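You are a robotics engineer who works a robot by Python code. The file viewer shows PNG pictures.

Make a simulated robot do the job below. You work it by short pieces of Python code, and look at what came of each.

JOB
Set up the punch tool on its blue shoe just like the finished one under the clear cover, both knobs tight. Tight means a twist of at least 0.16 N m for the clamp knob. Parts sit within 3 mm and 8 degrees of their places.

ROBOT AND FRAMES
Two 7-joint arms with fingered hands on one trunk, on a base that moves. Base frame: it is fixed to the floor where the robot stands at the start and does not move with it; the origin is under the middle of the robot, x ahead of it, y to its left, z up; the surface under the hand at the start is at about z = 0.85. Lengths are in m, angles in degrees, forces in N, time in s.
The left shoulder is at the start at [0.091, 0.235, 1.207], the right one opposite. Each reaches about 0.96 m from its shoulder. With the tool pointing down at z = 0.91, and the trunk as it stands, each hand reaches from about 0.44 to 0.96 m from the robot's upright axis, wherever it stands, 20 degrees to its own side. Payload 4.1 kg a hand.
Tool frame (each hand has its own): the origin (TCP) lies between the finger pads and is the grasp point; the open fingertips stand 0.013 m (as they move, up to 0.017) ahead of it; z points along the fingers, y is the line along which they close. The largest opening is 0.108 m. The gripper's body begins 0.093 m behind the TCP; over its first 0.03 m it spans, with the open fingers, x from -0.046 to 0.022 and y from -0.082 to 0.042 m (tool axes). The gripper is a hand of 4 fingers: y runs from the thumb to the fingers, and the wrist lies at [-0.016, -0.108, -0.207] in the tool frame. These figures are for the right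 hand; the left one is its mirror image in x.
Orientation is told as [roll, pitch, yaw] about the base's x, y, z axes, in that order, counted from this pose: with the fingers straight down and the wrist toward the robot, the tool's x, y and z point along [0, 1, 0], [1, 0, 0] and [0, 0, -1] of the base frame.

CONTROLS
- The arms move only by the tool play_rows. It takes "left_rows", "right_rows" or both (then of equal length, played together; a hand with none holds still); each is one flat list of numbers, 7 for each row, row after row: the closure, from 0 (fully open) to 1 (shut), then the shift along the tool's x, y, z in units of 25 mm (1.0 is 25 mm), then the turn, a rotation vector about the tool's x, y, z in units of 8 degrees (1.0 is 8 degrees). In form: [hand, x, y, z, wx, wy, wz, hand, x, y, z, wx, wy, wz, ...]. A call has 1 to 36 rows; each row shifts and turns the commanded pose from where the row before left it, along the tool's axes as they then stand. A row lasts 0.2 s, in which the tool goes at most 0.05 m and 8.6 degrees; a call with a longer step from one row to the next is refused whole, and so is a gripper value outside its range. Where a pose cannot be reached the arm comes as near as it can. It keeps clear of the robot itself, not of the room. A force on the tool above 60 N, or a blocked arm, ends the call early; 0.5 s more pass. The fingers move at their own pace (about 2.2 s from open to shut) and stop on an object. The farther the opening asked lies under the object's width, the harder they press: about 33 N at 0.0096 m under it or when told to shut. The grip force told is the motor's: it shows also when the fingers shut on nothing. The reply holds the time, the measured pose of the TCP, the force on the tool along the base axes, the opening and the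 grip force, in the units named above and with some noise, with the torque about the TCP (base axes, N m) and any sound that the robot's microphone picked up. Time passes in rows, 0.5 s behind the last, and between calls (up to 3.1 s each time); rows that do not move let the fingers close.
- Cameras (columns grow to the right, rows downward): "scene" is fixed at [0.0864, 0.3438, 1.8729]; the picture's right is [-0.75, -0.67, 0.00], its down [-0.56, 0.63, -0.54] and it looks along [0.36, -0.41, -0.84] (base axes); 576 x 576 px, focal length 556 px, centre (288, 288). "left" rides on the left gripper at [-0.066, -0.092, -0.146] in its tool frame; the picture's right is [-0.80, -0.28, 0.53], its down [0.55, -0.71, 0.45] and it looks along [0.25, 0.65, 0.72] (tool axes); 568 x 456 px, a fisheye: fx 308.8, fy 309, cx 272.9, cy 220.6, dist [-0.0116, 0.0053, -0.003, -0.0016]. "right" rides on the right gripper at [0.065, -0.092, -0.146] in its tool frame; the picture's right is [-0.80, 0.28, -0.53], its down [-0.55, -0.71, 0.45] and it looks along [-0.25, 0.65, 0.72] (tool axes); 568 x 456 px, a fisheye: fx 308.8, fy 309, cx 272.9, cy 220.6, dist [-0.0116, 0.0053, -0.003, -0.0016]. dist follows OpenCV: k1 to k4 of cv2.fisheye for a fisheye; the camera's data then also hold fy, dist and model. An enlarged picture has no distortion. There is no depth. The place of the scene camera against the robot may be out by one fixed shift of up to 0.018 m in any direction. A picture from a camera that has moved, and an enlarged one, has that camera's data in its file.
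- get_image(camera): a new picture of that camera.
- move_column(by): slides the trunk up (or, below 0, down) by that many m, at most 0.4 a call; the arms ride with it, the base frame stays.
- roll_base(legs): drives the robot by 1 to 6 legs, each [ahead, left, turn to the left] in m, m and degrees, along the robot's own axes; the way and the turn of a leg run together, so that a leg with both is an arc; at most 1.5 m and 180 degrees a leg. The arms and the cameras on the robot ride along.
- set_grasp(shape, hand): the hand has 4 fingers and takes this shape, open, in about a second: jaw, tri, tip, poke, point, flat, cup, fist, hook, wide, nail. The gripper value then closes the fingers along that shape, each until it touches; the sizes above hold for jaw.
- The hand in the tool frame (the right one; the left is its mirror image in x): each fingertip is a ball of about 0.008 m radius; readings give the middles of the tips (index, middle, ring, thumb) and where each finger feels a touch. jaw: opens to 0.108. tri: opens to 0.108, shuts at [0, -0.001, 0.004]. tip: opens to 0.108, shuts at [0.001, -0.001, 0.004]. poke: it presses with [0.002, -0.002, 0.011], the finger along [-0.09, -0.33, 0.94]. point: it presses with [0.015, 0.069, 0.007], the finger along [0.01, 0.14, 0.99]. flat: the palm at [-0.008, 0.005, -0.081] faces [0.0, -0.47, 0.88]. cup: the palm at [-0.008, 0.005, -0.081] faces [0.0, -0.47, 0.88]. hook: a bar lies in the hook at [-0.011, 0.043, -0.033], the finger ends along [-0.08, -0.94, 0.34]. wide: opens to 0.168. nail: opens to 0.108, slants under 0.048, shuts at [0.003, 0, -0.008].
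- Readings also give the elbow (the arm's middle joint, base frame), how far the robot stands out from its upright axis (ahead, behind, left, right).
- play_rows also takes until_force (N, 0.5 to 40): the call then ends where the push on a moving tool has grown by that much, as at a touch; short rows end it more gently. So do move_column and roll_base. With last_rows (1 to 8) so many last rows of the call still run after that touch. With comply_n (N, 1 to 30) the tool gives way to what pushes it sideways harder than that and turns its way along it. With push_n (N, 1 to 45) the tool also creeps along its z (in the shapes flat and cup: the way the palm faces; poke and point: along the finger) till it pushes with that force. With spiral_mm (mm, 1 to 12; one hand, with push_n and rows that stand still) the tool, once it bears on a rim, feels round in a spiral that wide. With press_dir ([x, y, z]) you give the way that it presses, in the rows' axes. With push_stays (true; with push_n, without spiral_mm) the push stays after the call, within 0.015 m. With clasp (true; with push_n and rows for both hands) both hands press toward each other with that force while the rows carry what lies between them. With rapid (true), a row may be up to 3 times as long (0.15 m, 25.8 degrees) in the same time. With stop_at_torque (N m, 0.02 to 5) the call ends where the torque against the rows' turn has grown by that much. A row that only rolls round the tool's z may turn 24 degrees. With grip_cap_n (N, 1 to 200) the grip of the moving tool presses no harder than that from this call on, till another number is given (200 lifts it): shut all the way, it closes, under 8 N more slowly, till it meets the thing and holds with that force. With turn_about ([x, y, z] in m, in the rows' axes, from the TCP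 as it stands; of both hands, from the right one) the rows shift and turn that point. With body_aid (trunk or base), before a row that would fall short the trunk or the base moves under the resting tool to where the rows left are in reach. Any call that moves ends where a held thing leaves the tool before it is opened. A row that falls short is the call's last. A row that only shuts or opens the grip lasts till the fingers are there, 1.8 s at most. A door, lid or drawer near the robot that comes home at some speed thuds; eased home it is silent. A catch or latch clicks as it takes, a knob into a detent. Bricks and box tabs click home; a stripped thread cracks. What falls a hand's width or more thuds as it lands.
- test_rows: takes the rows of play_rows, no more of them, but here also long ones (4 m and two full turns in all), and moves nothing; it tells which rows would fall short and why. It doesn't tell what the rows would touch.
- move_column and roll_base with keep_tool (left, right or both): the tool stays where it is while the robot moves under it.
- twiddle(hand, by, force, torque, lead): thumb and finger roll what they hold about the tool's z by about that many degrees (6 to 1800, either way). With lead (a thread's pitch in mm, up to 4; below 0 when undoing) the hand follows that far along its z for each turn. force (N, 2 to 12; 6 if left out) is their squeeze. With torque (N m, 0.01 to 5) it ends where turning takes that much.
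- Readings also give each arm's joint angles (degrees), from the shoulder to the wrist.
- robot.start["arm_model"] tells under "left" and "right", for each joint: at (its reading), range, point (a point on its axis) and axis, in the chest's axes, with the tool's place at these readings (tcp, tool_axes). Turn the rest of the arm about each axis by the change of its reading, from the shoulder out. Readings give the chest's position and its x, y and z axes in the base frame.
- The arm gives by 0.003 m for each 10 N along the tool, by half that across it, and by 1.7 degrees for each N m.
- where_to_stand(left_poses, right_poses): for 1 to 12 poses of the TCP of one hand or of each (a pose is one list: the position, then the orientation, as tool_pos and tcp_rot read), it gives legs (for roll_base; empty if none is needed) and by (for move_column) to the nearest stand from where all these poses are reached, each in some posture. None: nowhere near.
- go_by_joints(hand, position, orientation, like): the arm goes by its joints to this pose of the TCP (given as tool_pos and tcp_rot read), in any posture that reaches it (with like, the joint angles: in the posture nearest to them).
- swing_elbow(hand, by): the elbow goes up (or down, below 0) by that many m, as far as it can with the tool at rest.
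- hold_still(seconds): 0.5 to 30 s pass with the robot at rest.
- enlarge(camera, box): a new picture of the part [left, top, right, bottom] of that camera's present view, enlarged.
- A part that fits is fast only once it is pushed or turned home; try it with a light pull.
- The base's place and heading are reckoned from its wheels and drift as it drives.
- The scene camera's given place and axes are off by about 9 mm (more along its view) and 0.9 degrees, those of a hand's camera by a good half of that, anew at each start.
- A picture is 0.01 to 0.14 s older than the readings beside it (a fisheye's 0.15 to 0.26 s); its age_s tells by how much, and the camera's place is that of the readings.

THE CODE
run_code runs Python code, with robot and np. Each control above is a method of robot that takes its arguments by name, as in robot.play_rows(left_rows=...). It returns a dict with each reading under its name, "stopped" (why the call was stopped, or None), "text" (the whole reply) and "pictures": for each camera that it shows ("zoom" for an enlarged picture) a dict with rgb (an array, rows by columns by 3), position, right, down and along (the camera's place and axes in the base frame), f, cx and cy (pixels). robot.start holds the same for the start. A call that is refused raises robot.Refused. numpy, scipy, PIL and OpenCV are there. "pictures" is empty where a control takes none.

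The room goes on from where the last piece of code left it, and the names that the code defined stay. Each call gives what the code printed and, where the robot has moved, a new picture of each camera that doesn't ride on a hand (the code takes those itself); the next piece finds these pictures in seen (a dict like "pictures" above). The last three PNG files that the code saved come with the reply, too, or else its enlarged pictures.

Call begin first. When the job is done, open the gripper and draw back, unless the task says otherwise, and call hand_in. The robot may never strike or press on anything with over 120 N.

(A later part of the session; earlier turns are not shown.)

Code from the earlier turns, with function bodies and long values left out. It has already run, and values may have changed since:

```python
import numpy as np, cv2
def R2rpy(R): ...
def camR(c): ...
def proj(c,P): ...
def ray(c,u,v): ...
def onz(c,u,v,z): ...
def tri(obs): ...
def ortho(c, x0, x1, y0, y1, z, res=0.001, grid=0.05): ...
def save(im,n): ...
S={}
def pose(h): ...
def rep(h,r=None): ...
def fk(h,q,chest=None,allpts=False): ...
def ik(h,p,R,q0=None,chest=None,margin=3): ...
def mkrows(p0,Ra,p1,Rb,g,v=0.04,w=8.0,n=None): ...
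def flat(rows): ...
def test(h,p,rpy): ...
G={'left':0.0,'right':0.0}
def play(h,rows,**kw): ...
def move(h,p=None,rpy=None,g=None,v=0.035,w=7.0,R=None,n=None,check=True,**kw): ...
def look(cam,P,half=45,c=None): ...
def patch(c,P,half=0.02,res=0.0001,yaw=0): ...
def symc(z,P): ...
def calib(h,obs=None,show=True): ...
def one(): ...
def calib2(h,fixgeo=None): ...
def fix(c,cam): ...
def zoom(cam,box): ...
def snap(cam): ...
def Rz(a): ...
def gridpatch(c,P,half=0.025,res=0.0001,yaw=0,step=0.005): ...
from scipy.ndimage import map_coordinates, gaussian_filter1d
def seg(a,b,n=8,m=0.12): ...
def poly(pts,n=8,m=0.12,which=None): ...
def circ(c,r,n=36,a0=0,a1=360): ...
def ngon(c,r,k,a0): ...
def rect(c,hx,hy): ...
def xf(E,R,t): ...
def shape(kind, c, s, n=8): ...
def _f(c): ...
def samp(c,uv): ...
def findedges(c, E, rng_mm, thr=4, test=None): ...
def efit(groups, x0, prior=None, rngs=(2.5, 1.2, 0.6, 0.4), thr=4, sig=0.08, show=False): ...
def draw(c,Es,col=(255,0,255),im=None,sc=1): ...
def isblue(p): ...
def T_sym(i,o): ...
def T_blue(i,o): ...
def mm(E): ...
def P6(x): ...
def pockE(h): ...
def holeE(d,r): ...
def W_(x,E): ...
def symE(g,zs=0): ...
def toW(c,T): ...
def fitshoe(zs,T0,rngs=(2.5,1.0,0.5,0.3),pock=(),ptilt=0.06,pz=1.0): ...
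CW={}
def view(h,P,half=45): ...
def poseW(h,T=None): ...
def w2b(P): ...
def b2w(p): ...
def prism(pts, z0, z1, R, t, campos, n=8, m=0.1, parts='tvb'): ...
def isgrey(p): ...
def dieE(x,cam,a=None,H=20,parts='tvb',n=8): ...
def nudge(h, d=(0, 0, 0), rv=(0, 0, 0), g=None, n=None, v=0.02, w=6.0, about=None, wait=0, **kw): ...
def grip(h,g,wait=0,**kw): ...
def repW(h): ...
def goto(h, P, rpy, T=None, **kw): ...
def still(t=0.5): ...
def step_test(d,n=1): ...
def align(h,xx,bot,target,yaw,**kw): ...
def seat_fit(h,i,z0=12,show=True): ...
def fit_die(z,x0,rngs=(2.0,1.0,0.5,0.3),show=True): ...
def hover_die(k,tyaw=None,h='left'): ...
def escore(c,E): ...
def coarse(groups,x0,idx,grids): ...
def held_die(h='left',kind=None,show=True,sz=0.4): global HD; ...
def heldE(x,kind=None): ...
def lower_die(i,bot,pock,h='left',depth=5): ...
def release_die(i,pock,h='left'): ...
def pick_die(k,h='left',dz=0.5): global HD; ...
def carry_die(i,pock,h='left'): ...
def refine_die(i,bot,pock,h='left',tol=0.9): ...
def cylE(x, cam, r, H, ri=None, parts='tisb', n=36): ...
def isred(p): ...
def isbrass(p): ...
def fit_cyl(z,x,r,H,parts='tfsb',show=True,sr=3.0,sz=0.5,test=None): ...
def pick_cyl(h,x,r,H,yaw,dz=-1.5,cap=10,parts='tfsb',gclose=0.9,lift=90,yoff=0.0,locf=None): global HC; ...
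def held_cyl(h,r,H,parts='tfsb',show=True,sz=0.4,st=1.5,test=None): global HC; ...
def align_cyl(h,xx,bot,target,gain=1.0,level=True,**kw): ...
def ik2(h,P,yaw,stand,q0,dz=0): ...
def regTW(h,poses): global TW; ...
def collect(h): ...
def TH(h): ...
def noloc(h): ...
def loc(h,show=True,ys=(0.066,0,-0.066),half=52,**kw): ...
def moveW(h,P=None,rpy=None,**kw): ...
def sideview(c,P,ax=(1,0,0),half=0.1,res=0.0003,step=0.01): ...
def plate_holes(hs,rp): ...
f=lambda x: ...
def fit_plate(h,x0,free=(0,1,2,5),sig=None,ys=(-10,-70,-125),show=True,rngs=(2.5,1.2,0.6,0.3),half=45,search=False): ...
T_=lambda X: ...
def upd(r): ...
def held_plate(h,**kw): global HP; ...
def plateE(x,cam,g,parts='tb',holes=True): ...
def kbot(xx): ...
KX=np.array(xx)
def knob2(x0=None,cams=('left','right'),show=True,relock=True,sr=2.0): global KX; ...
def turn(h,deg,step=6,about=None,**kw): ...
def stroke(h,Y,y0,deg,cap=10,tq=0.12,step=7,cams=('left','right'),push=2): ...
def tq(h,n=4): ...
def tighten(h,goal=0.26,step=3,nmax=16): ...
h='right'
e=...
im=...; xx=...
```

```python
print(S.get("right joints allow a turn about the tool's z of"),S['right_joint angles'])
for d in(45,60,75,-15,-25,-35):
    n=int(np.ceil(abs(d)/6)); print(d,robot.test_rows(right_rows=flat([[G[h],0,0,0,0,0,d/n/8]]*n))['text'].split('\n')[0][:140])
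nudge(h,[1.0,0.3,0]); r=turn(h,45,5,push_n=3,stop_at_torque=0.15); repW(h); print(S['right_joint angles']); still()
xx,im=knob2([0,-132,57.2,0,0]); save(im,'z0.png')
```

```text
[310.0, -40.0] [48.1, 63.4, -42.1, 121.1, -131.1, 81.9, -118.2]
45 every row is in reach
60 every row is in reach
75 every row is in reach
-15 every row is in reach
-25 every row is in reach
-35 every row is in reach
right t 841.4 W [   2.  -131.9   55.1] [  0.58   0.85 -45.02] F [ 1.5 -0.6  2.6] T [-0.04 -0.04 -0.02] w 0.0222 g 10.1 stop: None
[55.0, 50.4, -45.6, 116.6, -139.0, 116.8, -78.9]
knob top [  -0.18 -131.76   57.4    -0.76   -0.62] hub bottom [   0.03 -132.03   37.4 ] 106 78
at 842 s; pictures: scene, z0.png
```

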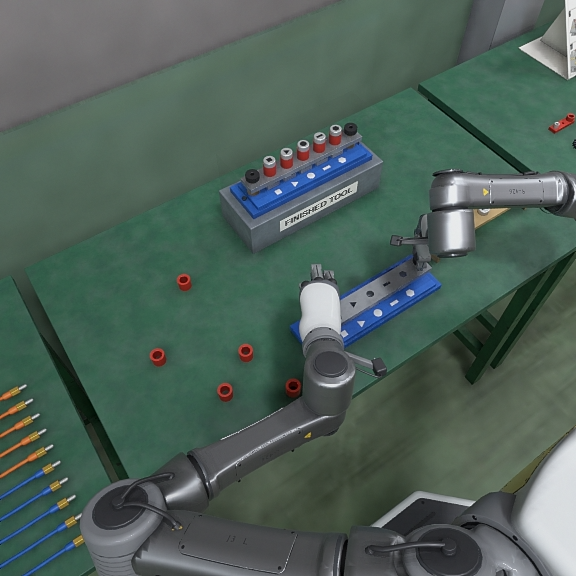

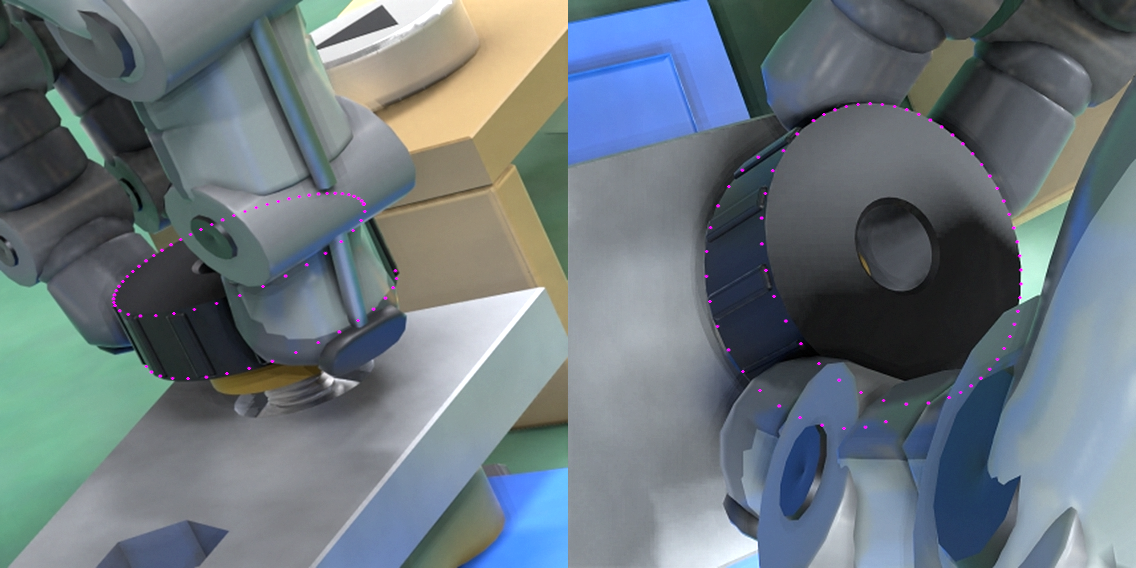

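```python
for k in range(8):
    st,im=stroke('right',-132,33,70,step=7)
    if st: break
print(S['right_joint angles']); save(im,'z0.png')
```

```text
right t 851.4 W [   0.  -132.5   55.5] [  0.39   0.26 -37.17] F [-1.6 -0.2  1.9] T [0.   0.02 0.02] w 0.0208 g 9.9 stop: None
knob top [  -0.18 -131.88   57.06   -0.49   -0.99] hub bottom [   0.17 -132.05   37.06] 104 74
right t 861.3 W [   1.3 -132.1   55. ] [  0.02  -0.02 -36.97] F [ 1.8 -2.2  0.8] T [-0.05 -0.05  0.03] w 0.0228 g 10.0 stop: None
knob top [  -0.16 -131.71   56.84   -0.82   -0.8 ] hub bottom [   0.12 -132.     36.84] 98 77
right t 871.8 W [  -0.1 -134.6   53.4] [  0.17  -0.15 -37.11] F [-1.1 -1.9  1.9] T [-0.03 -0.02  0.02] w 0.0217 g 10.0 stop: None
knob top [  -0.08 -131.75   56.37   -1.7    -1.32] hub bottom [   0.38 -132.35   36.38] 101 88
right t 882.1 W [  -0.2 -131.    54.5] [  0.41  -0.22 -36.96] F [ 2.5 -0.1  2.2] T [ 0.01 -0.08  0.05] w 0.0223 g 10.0 stop: None
knob top [  -0.18 -131.75   56.39   -0.67   -0.84] hub bottom [   0.11 -131.98   36.39] 91 70
right t 891.9 W [  -0.9 -132.1   54.2] [  0.2   -0.33 -37.29] F [4.8 0.4 2.2] T [-0.01 -0.02  0.  ] w 0.0209 g 9.5 stop: None
knob top [  -0.11 -131.8    55.78   -1.9    -1.48] hub bottom [   0.4  -132.47   35.8 ] 96 76
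right t 901.4 W [   1.1 -130.9   53.8] [  0.27  -0.26 -36.76] F [ 4.4 -0.   1.2] T [-0.03 -0.04  0.02] w 0.0225 g 10.4 stop: None
knob top [  -0.06 -131.57   56.01   -1.59    0.11] hub bottom [  -0.09 -132.13   36.02] 103 79
right t 912.0 W [   1.  -130.6   54.9] [  0.51  -0.03 -36.71] F [ 2.7 -0.2  1.8] T [-0.   -0.03  0.03] w 0.0243 g 9.5 stop: None
knob top [  -0.14 -131.66   55.45   -2.19   -1.34] hub bottom [   0.33 -132.43   35.47] 98 83
right t 922.8 W [   1.4 -131.    52. ] [  0.1   -0.44 -37.2 ] F [ 2.9 -0.5  1.9] T [-0.02  0.    0.  ] w 0.022 g 10.5 stop: None
knob top [  -0.23 -131.95   55.76    0.44    0.19] hub bottom [  -0.29 -131.8    35.76] 103 81
[66.2, 57.2, -62.3, 118.0, -131.8, 103.9, -74.8]
at 923 s; pictures: scene, z0.png
```

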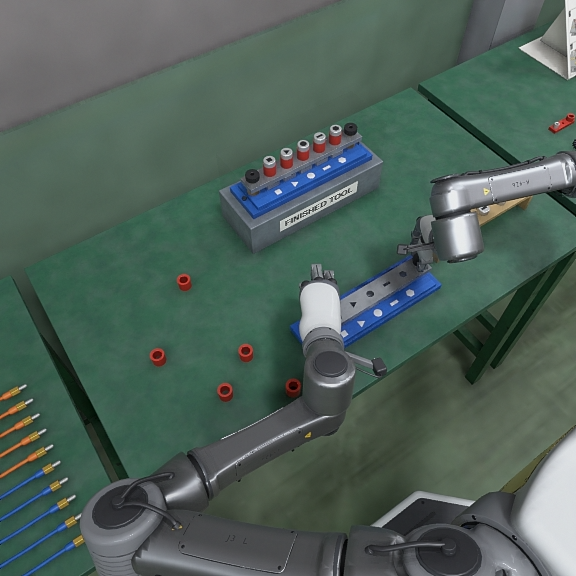

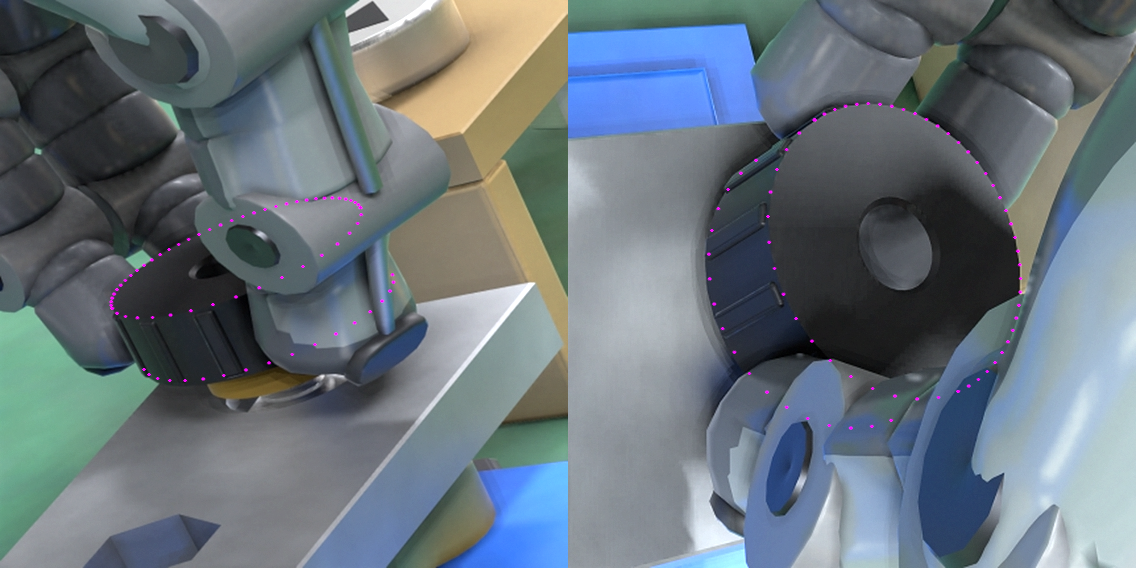

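```python
for k in range(16):
    st,im=stroke('right',-132,33,70,step=7 if KX[2]>53.6 else 4)
    if st: break
print(S['right_joint angles']); save(im,'z0.png')
```

```text
right t 933.3 W [  -1.1 -131.3   51.6] [  0.29  -0.25 -37.04] F [5.3 1.2 1.8] T [ 0.   -0.01  0.07] w 0.0227 g 10.1 stop: None
knob top [  -0.18 -131.85   55.13   -1.29   -0.98] hub bottom [   0.16 -132.3    35.14] 99 77
right t 944.5 W [  -0.4 -130.4   53.1] [  0.1    0.37 -36.53] F [ 4.2 -0.3  1.7] T [ 0.05 -0.06  0.03] w 0.0229 g 10.2 stop: None
knob top [  -0.07 -131.75   55.03   -1.05    0.03] hub bottom [  -0.08 -132.11   35.03] 97 82
right t 954.5 W [   0.4 -132.5   54.5] [  0.26   0.34 -36.94] F [-1.1 -0.5  1.6] T [-0.02  0.01  0.03] w 0.0228 g 9.7 stop: None
knob top [  -0.06 -131.85   54.34   -1.45   -1.72] hub bottom [   0.54 -132.36   34.36] 105 84
right t 963.5 W [   0.4 -131.9   50.9] [  0.16   0.33 -36.89] F [ 0.1 -0.5  1.9] T [ 0.04 -0.04  0.03] w 0.0226 g 9.7 stop: None
knob top [  -0.16 -131.67   54.27   -1.89   -1.19] hub bottom [   0.25 -132.33   34.28] 99 76
right t 973.8 W [   0.3 -132.6   51.8] [ -0.03   0.24 -36.91] F [-0.6 -0.1  1.7] T [0.02 0.01 0.  ] w 0.0229 g 9.6 stop: None
knob top [  -0.14 -131.8    54.21   -0.95   -0.6 ] hub bottom [   0.07 -132.13   34.21] 97 75
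right t 984.3 W [   1.2 -133.3   50.8] [ -0.03  -0.06 -37.28] F [ 1.  -0.1  2.5] T [-0.02  0.03  0.07] w 0.0225 g 10.3 stop: None
knob top [  -0.08 -131.67   54.15   -0.9     0.17] hub bottom [  -0.14 -131.98   34.16] 92 79
right t 994.3 W [  -2.2 -130.9   50.1] [  0.2   -0.04 -37.13] F [3.2 0.6 1.3] T [ 0.01 -0.03  0.03] w 0.0238 g 10.1 stop: None
knob top [  -0.17 -131.84   53.84   -0.96   -0.23] hub bottom [  -0.09 -132.18   33.85] 98 73
right t 1004.6 W [  -0.1 -132.4   50.5] [  0.08  -0.37 -36.76] F [ 0.1 -1.4  2.7] T [-0.01 -0.01  0.01] w 0.0215 g 10.5 stop: None
knob top [  -0.16 -131.95   53.38   -0.76   -1.37] hub bottom [   0.32 -132.22   33.39] 90 77
right t 1016.8 W [   1.3 -132.7   51. ] [ -0.35   0.13 -37.15] F [2.  1.2 0.9] T [ 0.02 -0.01  0.02] w 0.0221 g 9.8 stop: None
knob top [  -0.16 -131.9    53.04   -1.12   -1.68] hub bottom [   0.42 -132.29   33.05] 104 80
right t 1028.9 W [   0.9 -130.4   50.1] [  0.29   0.06 -36.48] F [4.3 0.5 2.8] T [-0.   -0.03  0.07] w 0.0221 g 10.0 stop: None
knob top [  -0.15 -131.66   53.24   -0.77    0.01] hub bottom [  -0.16 -131.93   33.24] 94 77
right t 1041.2 W [   0.5 -130.7   50.8] [  0.04  -0.01 -37.42] F [4.8 0.9 1.6] T [ 0.   -0.01  0.02] w 0.021 g 9.7 stop: None
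knob top [  -0.23 -131.86   52.82   -0.99   -0.84] hub bottom [   0.07 -132.21   32.83] 95 75
right t 1053.4 W [   0.6 -130.6   51.1] [  0.12   0.17 -36.57] F [2.1 0.1 2.4] T [ 0.03 -0.02  0.03] w 0.0204 g 9.9 stop: None
knob top [  -0.21 -131.81   52.37   -1.52   -1.54] hub bottom [   0.32 -132.34   32.39] 96 78
STOPPED stopped in row 6 (right hand): the torque grew by the amount asked; the commanded pose is now the measured one
right t 1061.7 W [  -0.3 -133.4   49.7] [ 0.1   0.29 14.63] F [-0.8 -1.1  0.3] T [ 0.01 -0.01  0.09] w 0.0238 g 9.9 stop: stopped in row 6 (right hand): the torque grew by the amount asked; the commanded pose is now the measured one
knob top [  -0.05 -131.86   52.6    -0.73   -0.42] hub bottom [   0.1  -132.11   32.6 ] 124 84
[63.8, 72.8, -65.6, 118.8, -122.4, 59.7, -125.0]
at 1062 s; pictures: scene, z0.png
```

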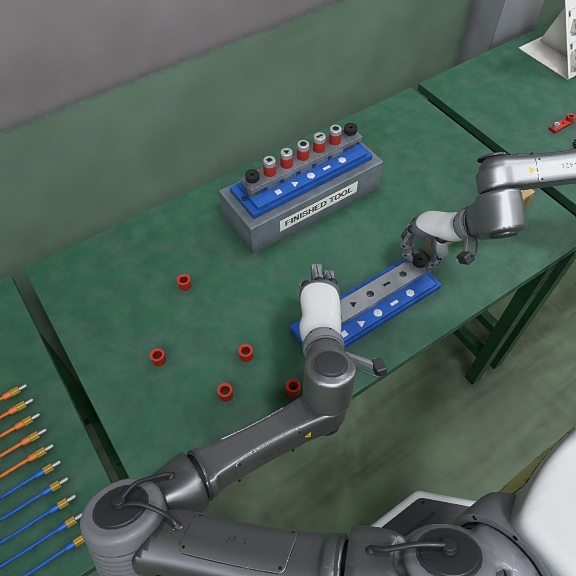

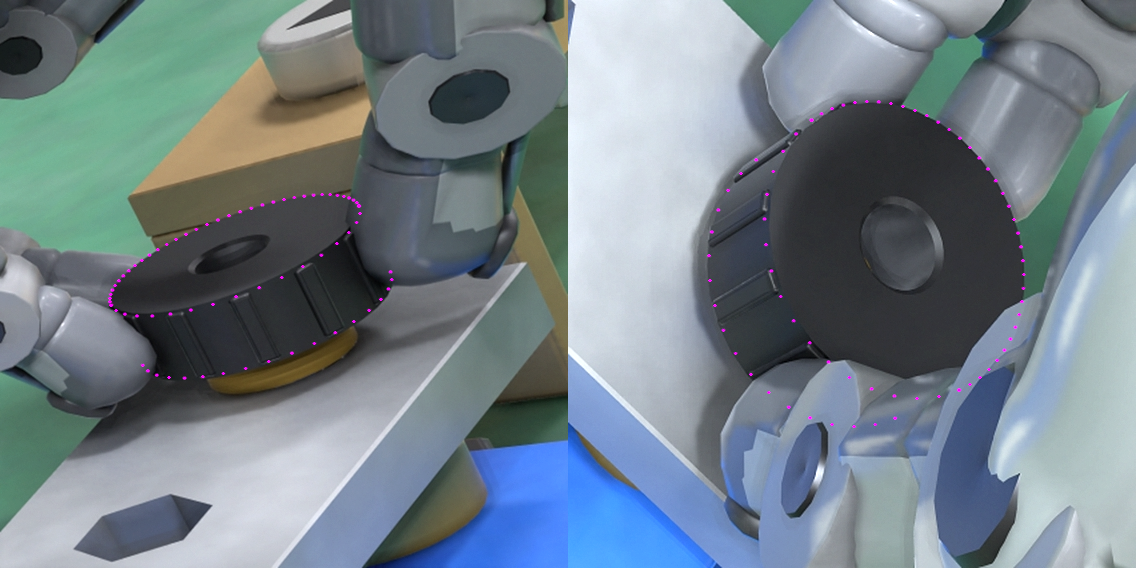

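```python
grip(h,0.95,wait=1,grip_cap_n=20); print(tq(h))
t=tighten(h); xx,im=knob2([0,-132,52.6,0,0],sr=1); save(im,'z0.png')
```

```text
(np.float64(0.10461733705854451), array([-1.5352, -0.7678,  0.425 ]))
0 yaw 11.8 torque 0.162 F [-0.8 -0.5  0.5] g 19.8
1 yaw 9.1 torque 0.194 F [0.7 1.8 0.4] g 19.9
2 yaw 5.9 torque 0.202 F [ 1.7  2.1 -0. ] g 19.9
3 yaw 3.2 torque 0.264 F [1.5 2.4 0. ] g 20.0
knob top [  -0.29 -131.88   52.36   -1.32   -1.56] hub bottom [   0.26 -132.34   32.37] 112 86
at 1077 s; pictures: scene, z0.png
```

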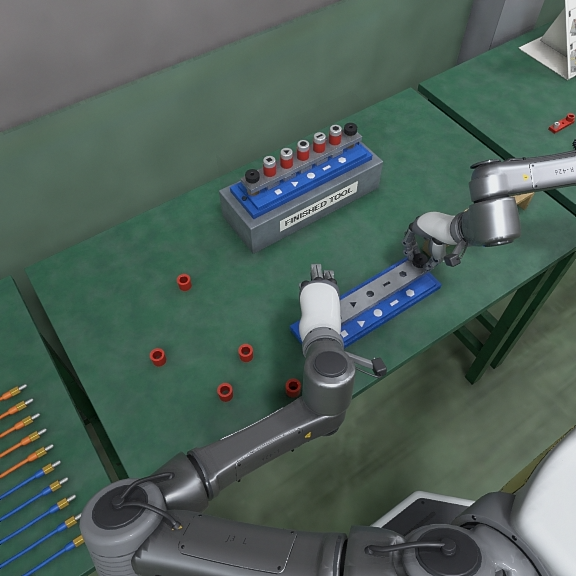

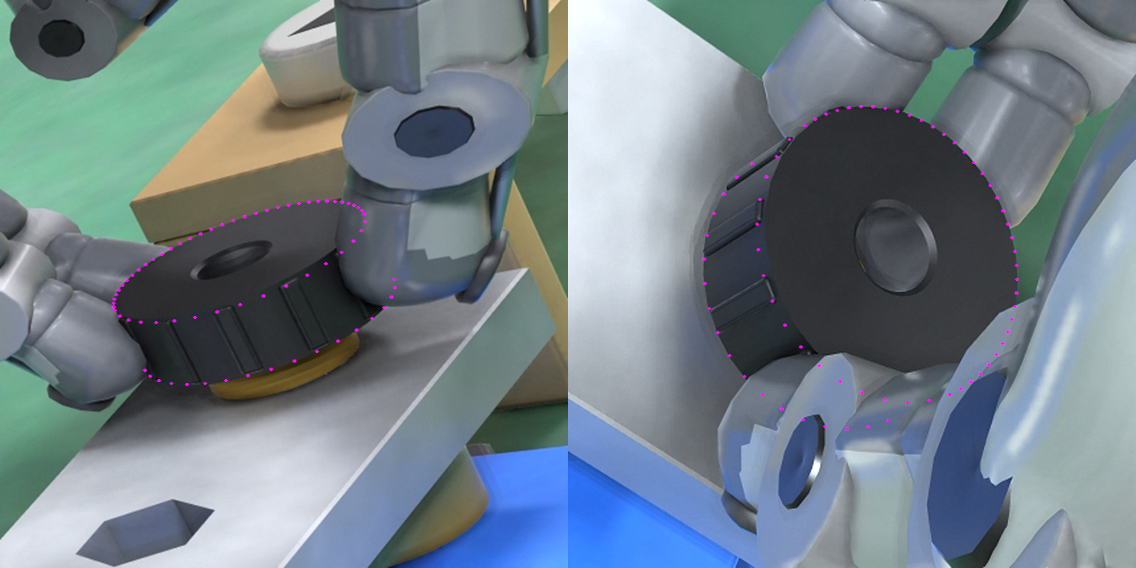

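```python
print(tq('right',10))
grip('right',0.55,wait=1); nudge('right',[0,0,70],v=0.012); moveW('right',[40,-360,200],[0,0,0])
h='left'; moveW(h,[30,230,150],[0,0,0]); grip(h,0.57)
SPR=[[266,292,0],[138.6,423.3,0],[45,269,0],[-6,347,0],[-70,233,0]]
moveW(h,[20,380,170],[0,0,0]); still(); noloc(h); ims=[]
for k in range(5):
    z=view(h,np.array(SPR[k])-[0,0,10],35)
    if z is None: print(k,'not in view'); continue
    x,im=fit_cyl(z,SPR[k],14,25,sr=8); SPR[k]=[x[0],x[1],0]; ims.append(cv2.resize(im,(340,340)))
save(np.hstack(ims),'z0.png'); save(CW[h]['rgb'],'h.png')
```

```text
(np.float64(0.16580615780124908), array([ 0.8854,  0.1272, -0.31  ]))
cyl [271.85 293.87  -0.78] 92 91 0.013
cyl [139.91 423.71  -0.66] 92 91 0.016
cyl [ 48.8  272.93  -0.65] 92 91 0.015
cyl [ -0.97 350.39  -0.87] 92 86 0.019
cyl [-67.18 236.81  -0.66] 91 82 0.023
at 1092 s; pictures: scene, z0.png, h.png
```

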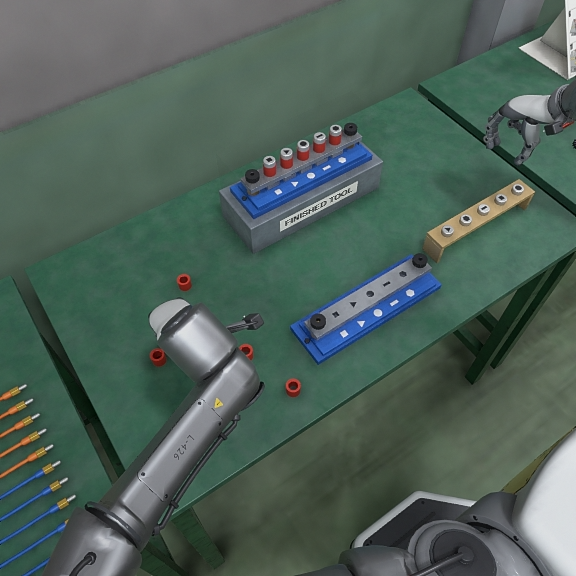

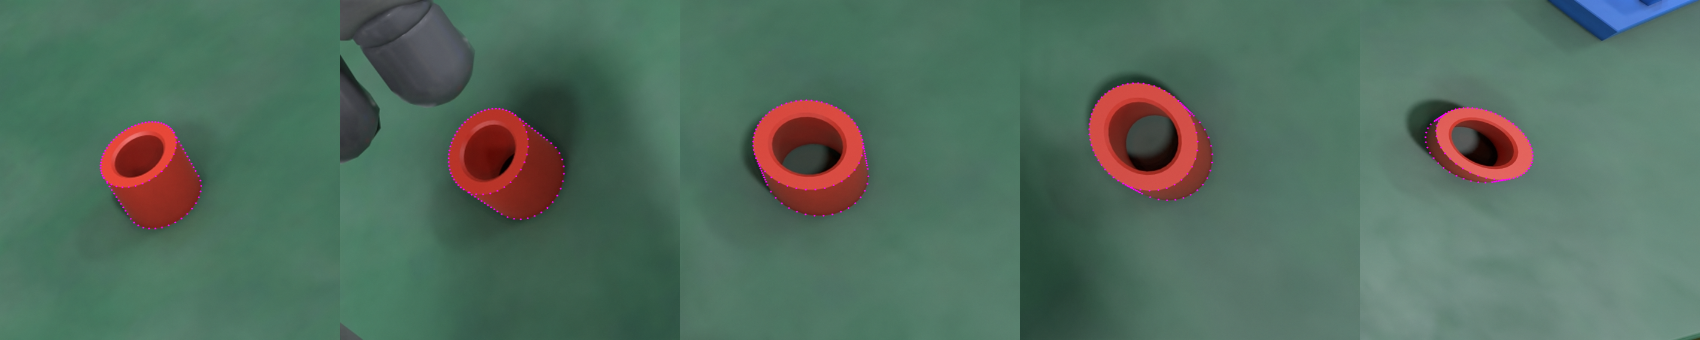

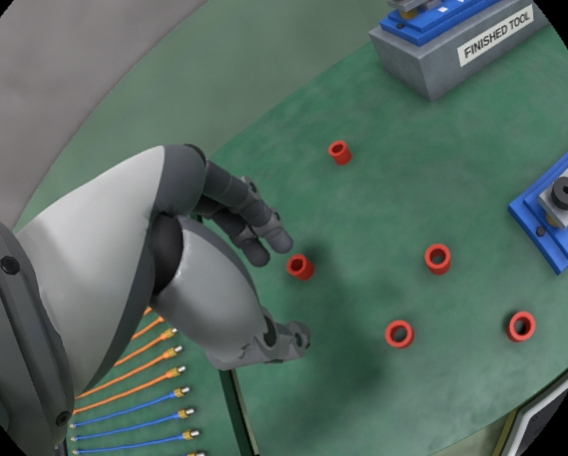

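```python
def ribs(h,Y,ztop=52.6,r=15.4):
    z=view(h,[0,Y,ztop-6],45); cp=z['position']*1e3-[0,Y,0]; a0=np.degrees(np.arctan2(cp[1],cp[0]))
    A=np.arange(-180,180,0.25); Z=np.linspace(ztop-2,ztop-10,40); AA,ZZ=np.meshgrid(np.radians(A),Z)
    P=np.stack([r*np.cos(AA),Y+r*np.sin(AA),ZZ],-1)*1e-3
    im=samp(z,proj(z,P)); vis=np.abs((A-a0+180)%360-180)<70
    return im,vis
def ribshift(a,b,lo,hi):
    A=np.arange(-180,180,0.25); m=a[1]&b[1]&(A>lo)&(A<hi)
    f=lambda im:(lambda p:p-gaussian_filter1d(p,12))(im.mean((0,2)))
    pa,pb=f(a[0]),f(b[0]); sh=np.arange(-50,51); c=[np.corrcoef(pa[m],np.roll(pb,-s)[m])[0,1] for s in sh]
    return sh[int(np.argmax(c))]*0.25,round(max(c),2)
def regrip_knob(h,Y,y0):
    moveW(h,[0,Y,110],[0,0,y0]); moveW(h,[0,Y,70],[0,0,y0]); still(); loc(h,show=False); goto(h,[0,Y,51],[0,0,y0],v=0.004,until_force=4)
    for it in range(3):
        still(); loc(h,show=False); P,R=poseW(h); e=np.array([0,Y,51])-P
        if np.abs(e).max()<1.3: break
        nudge(h,e*0.6)
    still(); loc(h,show=False); r0=ribs(h,Y); grip(h,0.95,wait=2,grip_cap_n=22); return r0
h='right'; r0=regrip_knob(h,-132,15); strips=[r0[0]]
for k in range(10):
    if k: turn(h,2.5,1.25)
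    t,F=tq(h); loc(h,show=False); r1=ribs(h,-132); strips.append(r1[0]); print(k,'yaw',round(R2rpy(poseW(h)[1])[2],1),'torque',round(t,3),'knob turned',ribshift(r0,r1,95,150),np.round(F,1))
    if t>0.29: break
im=np.vstack(strips)[:,1000:1440]; save(cv2.resize(cv2.convertScaleAbs(im,alpha=3),None,fx=2,fy=2),'z0.png')
```

```text
0 yaw 15.1 torque -0.031 knob turned (np.float64(0.0), np.float64(1.0)) [ 1.3  1.1 -0.1]
1 yaw 12.7 torque 0.079 knob turned (np.float64(-0.5), np.float64(0.96)) [ 1.3 -0.1  0.1]
2 yaw 10.4 torque 0.192 knob turned (np.float64(-0.25), np.float64(0.93)) [2.1 1.8 0. ]
3 yaw 7.8 torque 0.24 knob turned (np.float64(-1.5), np.float64(0.92)) [3.3 2.6 0.4]
4 yaw 5.7 torque 0.262 knob turned (np.float64(-2.0), np.float64(0.9)) [5.9 1.8 0. ]
5 yaw 2.9 torque 0.281 knob turned (np.float64(-3.75), np.float64(0.87)) [3.5 2.3 0. ]
6 yaw 0.4 torque 0.295 knob turned (np.float64(-5.75), np.float64(0.86)) [ 4.3  2.7 -1.5]
at 1123 s; pictures: scene, z0.png
```

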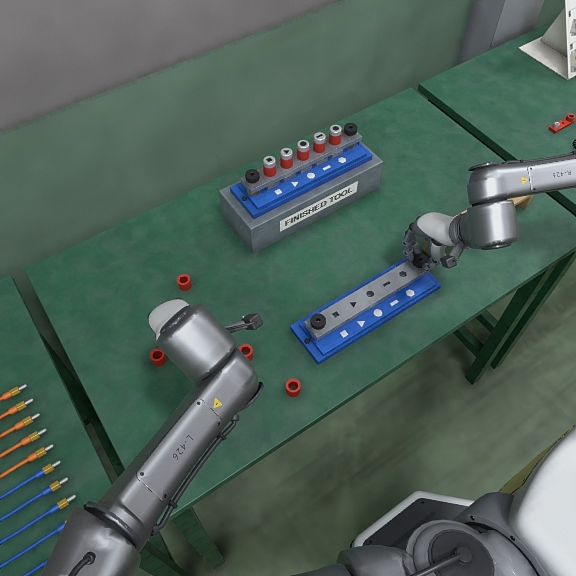

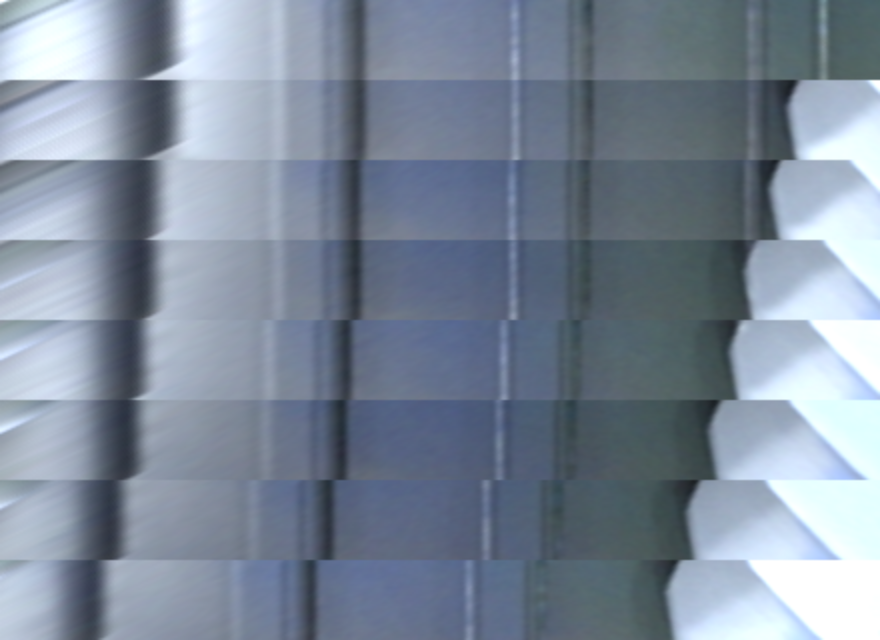

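```python
grip('right',0.55,wait=1); nudge('right',[0,0,70],v=0.012); moveW('right',[40,-360,200],[0,0,0])
h='left'; r0=regrip_knob(h,132,0); strips=[r0[0]]
for k in range(10):
    if k: turn(h,2.5,1.25)
    t,F=tq(h); loc(h,show=False); r1=ribs(h,132); strips.append(r1[0]); print(k,'yaw',round(R2rpy(poseW(h)[1])[2],1),'torque',round(t,3),'knob turned',ribshift(r0,r1,-140,-90),np.round(F,1))
    if t>0.285: break
im=np.vstack(strips)[:,40:480]; save(cv2.resize(cv2.convertScaleAbs(im,alpha=3),None,fx=2,fy=2),'z0.png')
grip(h,0.57,wait=1); nudge(h,[0,0,70],v=0.012)
```

```text
0 yaw -0.0 torque -0.055 knob turned (np.float64(0.0), np.float64(0.99)) [-0.3  1.5 -0. ]
1 yaw -2.3 torque 0.032 knob turned (np.float64(0.0), np.float64(0.99)) [-3.1  2.8 -0.1]
2 yaw -4.6 torque 0.16 knob turned (np.float64(0.0), np.float64(0.99)) [-2.1  1.2 -0.1]
3 yaw -7.2 torque 0.254 knob turned (np.float64(-0.25), np.float64(0.95)) [-3.9  2.5 -0.1]
4 yaw -9.5 torque 0.286 knob turned (np.float64(-1.25), np.float64(0.89)) [-3.2  0.7 -0.2]
at 1157 s; pictures: scene, z0.png
```

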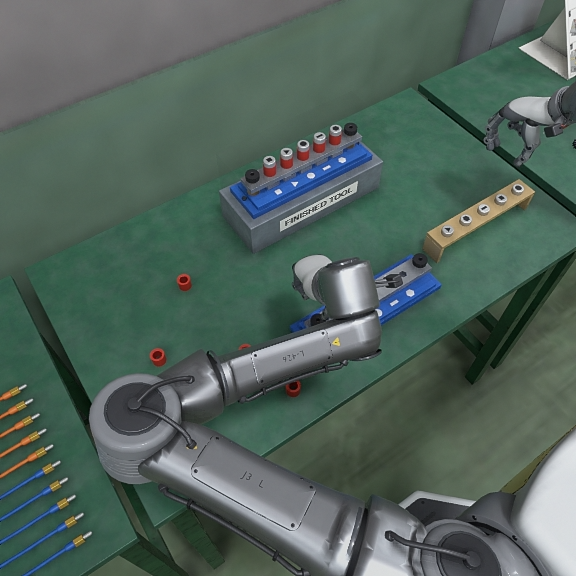

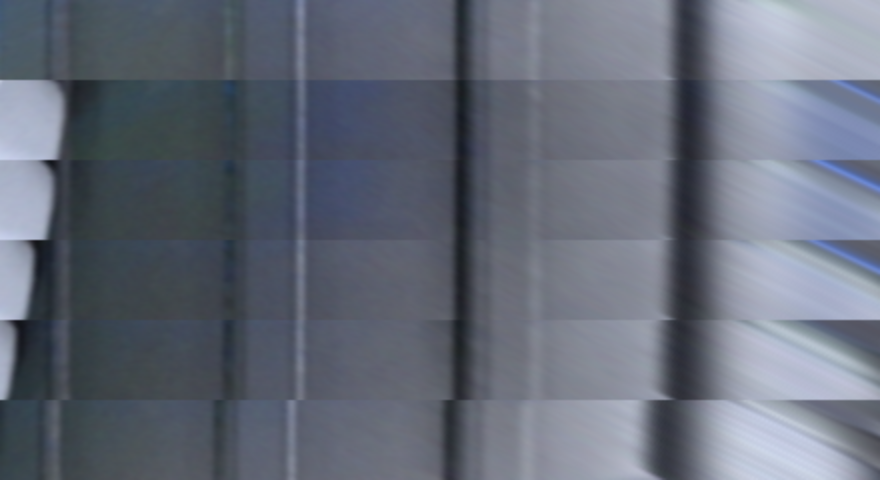

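```python
moveW(h,[10,110,125],[0,0,-10]); still(); loc(h); XPL,im=fit_plate(h,[0,0,32,0,0,0],free=range(6),ys=(66,0,-66))
def hole(i): R,t=P6(XPL); return t*1e3+R@[0,88-44*i,0]
def fetch_spring(k,i,yaw=0):
    h='left'; x=SPR[k]; grip(h,0.57)
    moveW(h,[x[0],x[1],110],[0,0,yaw])
    im0=pick_cyl(h,x,14,25,yaw,dz=-3.5,cap=8,lift=115)
    H=hole(i); moveW(h,[H[0],H[1],112],[0,0,0]); moveW(h,[H[0],H[1],85],[0,0,0]); still(); loc(h,show=False)
    xx,bot,im=held_cyl(h,14,25)
    align_cyl(h,xx,bot,H+[0,0,5],v=0.006)
    for it in range(7):
        still(); loc(h,show=False); xx,bot,im=held_cyl(h,14,25); e=H+[0,0,2.5]-bot
        if np.abs(e[:2]).max()<0.7 and abs(e[2])<2: break
        align_cyl(h,xx,bot,H+[0,0,2.5],gain=0.6,level=(it==0 and max(abs(xx[3:5]))>0.8))
    return xx,bot,np.hstack([im0,im])
xx,bot,im=fetch_spring(0,4); save(im,'z0.png')
```

```text
loc left [-0.18  0.54 -0.8   0.01  0.02 -0.05] n 267 267 med 0.015 sdz 0.06
plate [-0.37 -0.17 32.29 -0.03  0.16 -0.02] 293 255 0.034 sd [0.02 0.02 0.06 0.04 0.15 0.02]
cyl [271.09 292.68  -1.35] 82 80 0.02
cyl [270.38 293.19  -0.63] 87 82 0.026
err [-0.6  2.1 -1.2]
cyl [270.08 293.59  -1.95] 92 90 0.014
err [-0.6 -0.4 -2.1]
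cyl [272.85 295.56  -1.36] 85 83 0.01
err [2.6 1.8 0.3]
cyl [272.02 295.65  -1.03] 62 58 0.027
left t 1171.5 W [270.2 293.7  -5.2] [-0.1  -0.1   0.05] F [-0.1  0.1  0.7] T [0.01 0.   0.  ] w 0.0205 g 8.1 stop: None
[[-0.0068, 0.0107, 0.0042], [0.0076, 0.0119, 0.0038], None, [-0.0005, -0.0145, 0.0034]]
part in tool [ 1.9068  1.7917 -4.1405]
left t 1174.1 W [271.  294.9 109.6] [ 0.2   0.2  -0.15] F [ 0.2 -0.4  0.8] T [ 0.    0.   -0.03] w 0.0199 g 8.3 stop: None
cyl [  2.29 -87.5   90.05   0.43   2.19] shift [-0.74 -1.62 -0.43  0.74  1.99] bottom [  1.33 -87.31  65.06] 76 67 sd [0.08 0.05 0.13 0.09 0.11]
cyl [  0.29 -89.94  62.95  -0.31  -0.28] shift [-0.8  -0.4   0.58 -0.45  0.04] bottom [  0.41 -90.08  37.95] 74 66 sd [0.08 0.05 0.12 0.09 0.11]
cyl [  0.15 -88.22  60.48  -0.44  -1.94] shift [ 0.4   0.73  0.7  -0.16 -1.67] bottom [  1.   -88.41  35.49] 65 63 sd [0.12 0.07 0.18 0.1  0.15]
cyl [ -1.18 -88.51  61.46  -0.49  -1.9 ] shift [-0.21  0.15 -0.95 -0.04  0.05] bottom [ -0.36 -88.72  36.48] 63 57 sd [0.11 0.06 0.16 0.1  0.13]
at 1183 s; pictures: scene, z0.png
```

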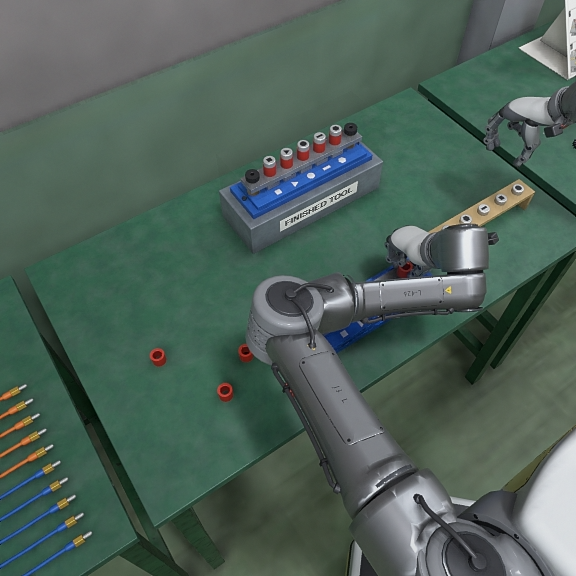

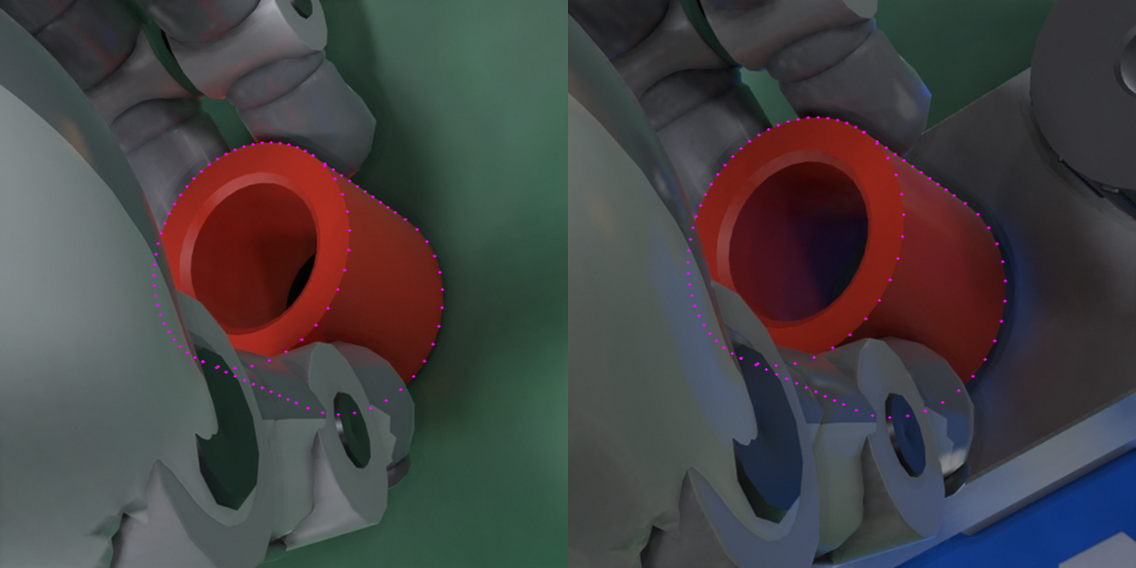

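```python
def spring_at(h,i,sr=3,show=True):
    H=hole(i); z=view(h,H+[0,0,15],50); x,im=fit_cyl(z,[H[0],H[1],57],14,25,sr=sr,sz=0.1,show=False)
    e=x[:2]-H[:2]
    if show: print('spring',i,'off',np.round(e,2),'z',round(x[2],2))
    return e,im
def set_spring(i,h='left',tol=0.7):
    for it in range(5):
        nudge(h,[0,0,-9],v=0.001,until_force=2.0); grip(h,G[h],wait=4,push_n=2); still(); loc(h,show=False); repW(h)
        e,im=spring_at(h,i)
        if np.abs(e).max()<tol: break
        nudge(h,[-e[0]*0.7,-e[1]*0.7,2.0])
    else:
        nudge(h,[0,0,-9],v=0.001,until_force=2.0); grip(h,G[h],wait=4,push_n=2)
    for g in(0.78,0.72,0.66,0.58): grip(h,g)
    nudge(h,[0,0,24],v=0.006); nudge(h,[0,0,30]); still(); loc(h,show=False); e,im2=spring_at(h,i,sr=4)
    return e,np.hstack([im,im2])
e,im=set_spring(4); save(im,'z0.png')
```

```text
STOPPED stopped in row 7 (left hand): the force on the tool changed by as much as was asked; the commanded pose now lies on the row's line, as far along as the tool got
left t 1186.9 W [ -2.2 -89.3  52.3] [-0.74 -2.41 -0.13] F [0.1 0.1 1.6] T [-0.02  0.04  0.01] w 0.0202 g 8.2 stop: None
spring 4 off [-0.82  0.05] z 57.05
STOPPED stopped in row 4 (left hand): the force on the tool changed by as much as was asked; the commanded pose now lies on the row's line, as far along as the tool got
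left t 1190.9 W [ -1.8 -88.1  50.8] [-0.75 -2.41 -0.06] F [0.2 0.3 1.6] T [-0.01  0.04 -0.01] w 0.0208 g 7.7 stop: None
spring 4 off [-0.42  0.53] z 57.04
spring 4 off [-0.56  1.07] z 56.92
at 1196 s; pictures: scene, z0.png
```

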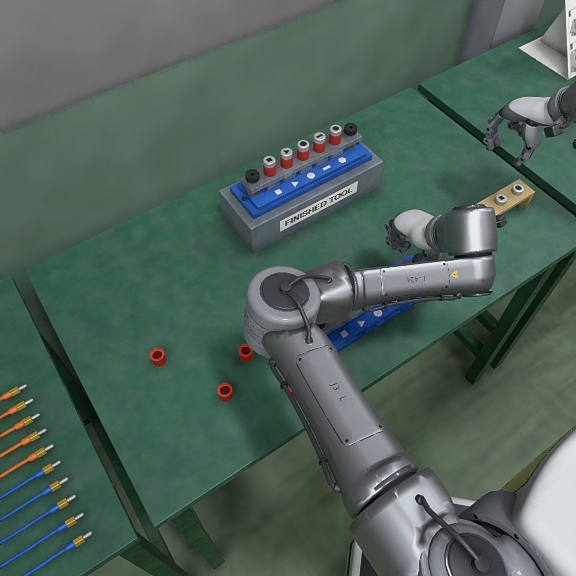

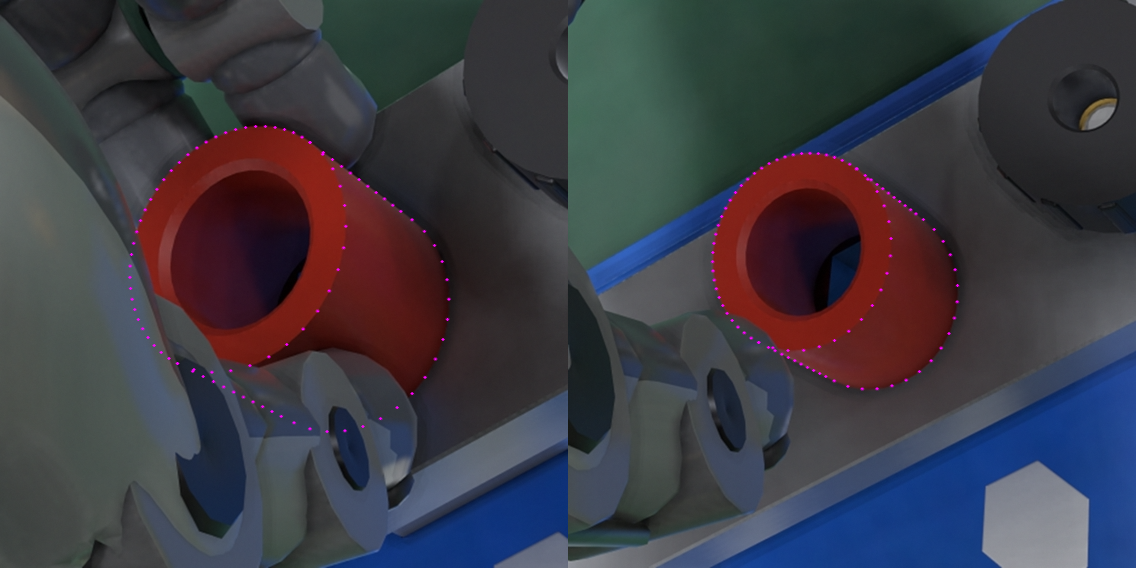

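```python
ims=[]
for k,i in((1,3),(2,2)):
    nudge(h,[0,0,15]); xx,bot,im=fetch_spring(k,i); e,im2=set_spring(i); ims.append(cv2.resize(np.hstack([im,im2]),None,fx=0.6,fy=0.6))
    if np.abs(e).max()>2: break
save(np.vstack(ims),'z0.png')
```

```text
cyl [140.38 422.48  -1.47] 92 91 0.021
cyl [140.16 424.69  -1.2 ] 86 79 0.019
err [-0.9  3.1 -1.5]
cyl [139.07 423.84  -0.81] 92 91 0.018
err [-1.2  0.1  0.3]
cyl [140.18 423.41  -0.11] 72 52 0.079
left t 1208.9 W [140.3 423.6  -4.7] [-0.4   0.    0.05] F [ 0.2 -0.8  1.1] T [-0.01  0.01 -0.02] w 0.0216 g 7.9 stop: None
[[-0.0075, 0.013, 0.0045], [0.0071, 0.0124, 0.004], None, [0.0, -0.0132, 0.0022]]
part in tool [-0.2514 -0.107  -4.5666]
left t 1211.5 W [138.5 423.7 111.4] [-0.4   0.    0.05] F [ 0.5 -0.2  0. ] T [ 0.01  0.   -0.01] w 0.0213 g 7.7 stop: None
cyl [  1.02 -45.58  90.54   1.65   0.03] shift [ 0.92 -0.73  0.03  1.14  0.45] bottom [  1.   -44.86  65.55] 83 75 sd [0.07 0.05 0.12 0.09 0.11]
cyl [  0.6  -41.63  61.33  -0.68  -0.08] shift [ 1.42 -0.19  1.03 -1.18 -0.1 ] bottom [  0.64 -41.92  36.33] 81 72 sd [0.08 0.05 0.13 0.09 0.13]
cyl [ -0.66 -43.3   59.69  -0.97  -0.03] shift [-2.33  0.01 -0.63  0.19 -0.16] bottom [ -0.65 -43.72  34.7 ] 81 72 sd [0.08 0.05 0.12 0.09 0.11]
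STOPPED stopped in row 6 (left hand): the force on the tool changed by as much as was asked; the commanded pose now lies on the row's line, as far along as the tool got
left t 1224.5 W [ -1.4 -42.   52.5] [-1.47 -0.22  0.25] F [-0.3  0.8  2.8] T [ 0.02 -0.01 -0.05] w 0.0205 g 7.9 stop: None
spring 3 off [0.01 1.09] z 57.01
STOPPED stopped in row 5 (left hand): the force on the tool changed by as much as was asked; the commanded pose now lies on the row's line, as far along as the tool got
left t 1228.7 W [ -0.4 -41.5  52.9] [-1.54 -0.21  0.19] F [-0.9 -0.   0.7] T [-0.02 -0.04  0.02] w 0.0225 g 7.8 stop: None
spring 3 off [0.95 0.1 ] z 56.97
STOPPED stopped in row 5 (left hand): the force on the tool changed by as much as was asked; the commanded pose now lies on the row's line, as far along as the tool got
left t 1232.8 W [ -1.7 -43.2  52.1] [-1.5  -0.21  0.09] F [-0.9 -0.4  2.7] T [-0.04 -0.01  0.01] w 0.0217 g 8.0 stop: None
spring 3 off [ 0.98 -0.41] z 57.0
STOPPED stopped in row 5 (left hand): the force on the tool changed by as much as was asked; the commanded pose now lies on the row's line, as far along as the tool got
left t 1237.0 W [ -0.3 -42.1  52. ] [-1.5  -0.22  0.32] F [-0.2 -0.4  2.9] T [ 0.   -0.01 -0.01] w 0.0216 g 8.3 stop: None
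spring 3 off [0.21 0.18] z 56.92
spring 3 off [-0.16  0.18] z 56.95
cyl [ 48.8  273.45  -0.3 ] 92 92 0.014
cyl [ 49.97 272.97  -0.35] 79 77 0.024
err [0.9 2.7 0.3]
cyl [ 48.83 274.6    0.05] 84 80 0.021
err [0.1 2.6 1.2]
cyl [ 49.33 273.79  -0.81] 92 91 0.016
err [-0.8  1.3 -1.4]
cyl [ 51.13 273.66  -0.51] 64 43 0.101
left t 1254.8 W [ 50.2 272.4  -2.9] [ 0.   -0.3  -0.25] F [-0.2  0.4  0.8] T [-0.    0.01 -0.02] w 0.0202 g 7.8 stop: None
[[-0.0071, 0.0127, 0.004], [0.006, 0.0118, 0.0033], None, [0.0002, -0.0144, 0.0033]]
part in tool [ 1.2187  0.9613 -2.3573]
left t 1257.6 W [ 50.8 273.1 112.6] [ 0.   -0.3  -0.15] F [-0.3  0.   0.5] T [0.   0.   0.01] w 0.02 g 8.0 stop: None
cyl [ 1.12  0.45 88.75  1.52  1.12] shift [ 0.54 -0.94  0.99  1.79  0.74] bottom [ 0.63  1.11 63.76] 81 72 sd [0.09 0.05 0.14 0.09 0.14]
cyl [-1.58  0.   63.8   0.37  0.23] shift [-1.17 -1.91 -0.48 -0.14  0.02] bottom [-1.68  0.17 38.8 ] 81 73 sd [0.08 0.04 0.12 0.09 0.11]
cyl [-0.39  0.66 61.55 -0.73  0.2 ] shift [ 1.01  0.9  -0.62 -1.03 -0.05] bottom [-0.47  0.34 36.55] 79 70 sd [0.08 0.04 0.12 0.09 0.12]
STOPPED stopped in row 7 (left hand): the force on the tool changed by as much as was asked; the commanded pose now lies on the row's line, as far along as the tool got
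left t 1268.1 W [-3.2 -0.3 52.9] [-1.31 -0.83 -0.13] F [-0.1  0.6  3.4] T [ 0.03  0.01 -0.01] w 0.021 g 7.7 stop: None
spring 2 off [-0.85  0.25] z 57.02
STOPPED stopped in row 4 (left hand): the force on the tool changed by as much as was asked; the commanded pose now lies on the row's line, as far along as the tool got
left t 1272.2 W [ 1.1  1.2 53. ] [-1.33 -0.83 -0.09] F [-0.   0.6  2.4] T [ 0.   -0.02  0.01] w 0.0215 g 8.0 stop: None
spring 2 off [0.43 0.2 ] z 57.05
spring 2 off [ 0.29 -0.05] z 57.02
at 1278 s; pictures: scene, z0.png
```

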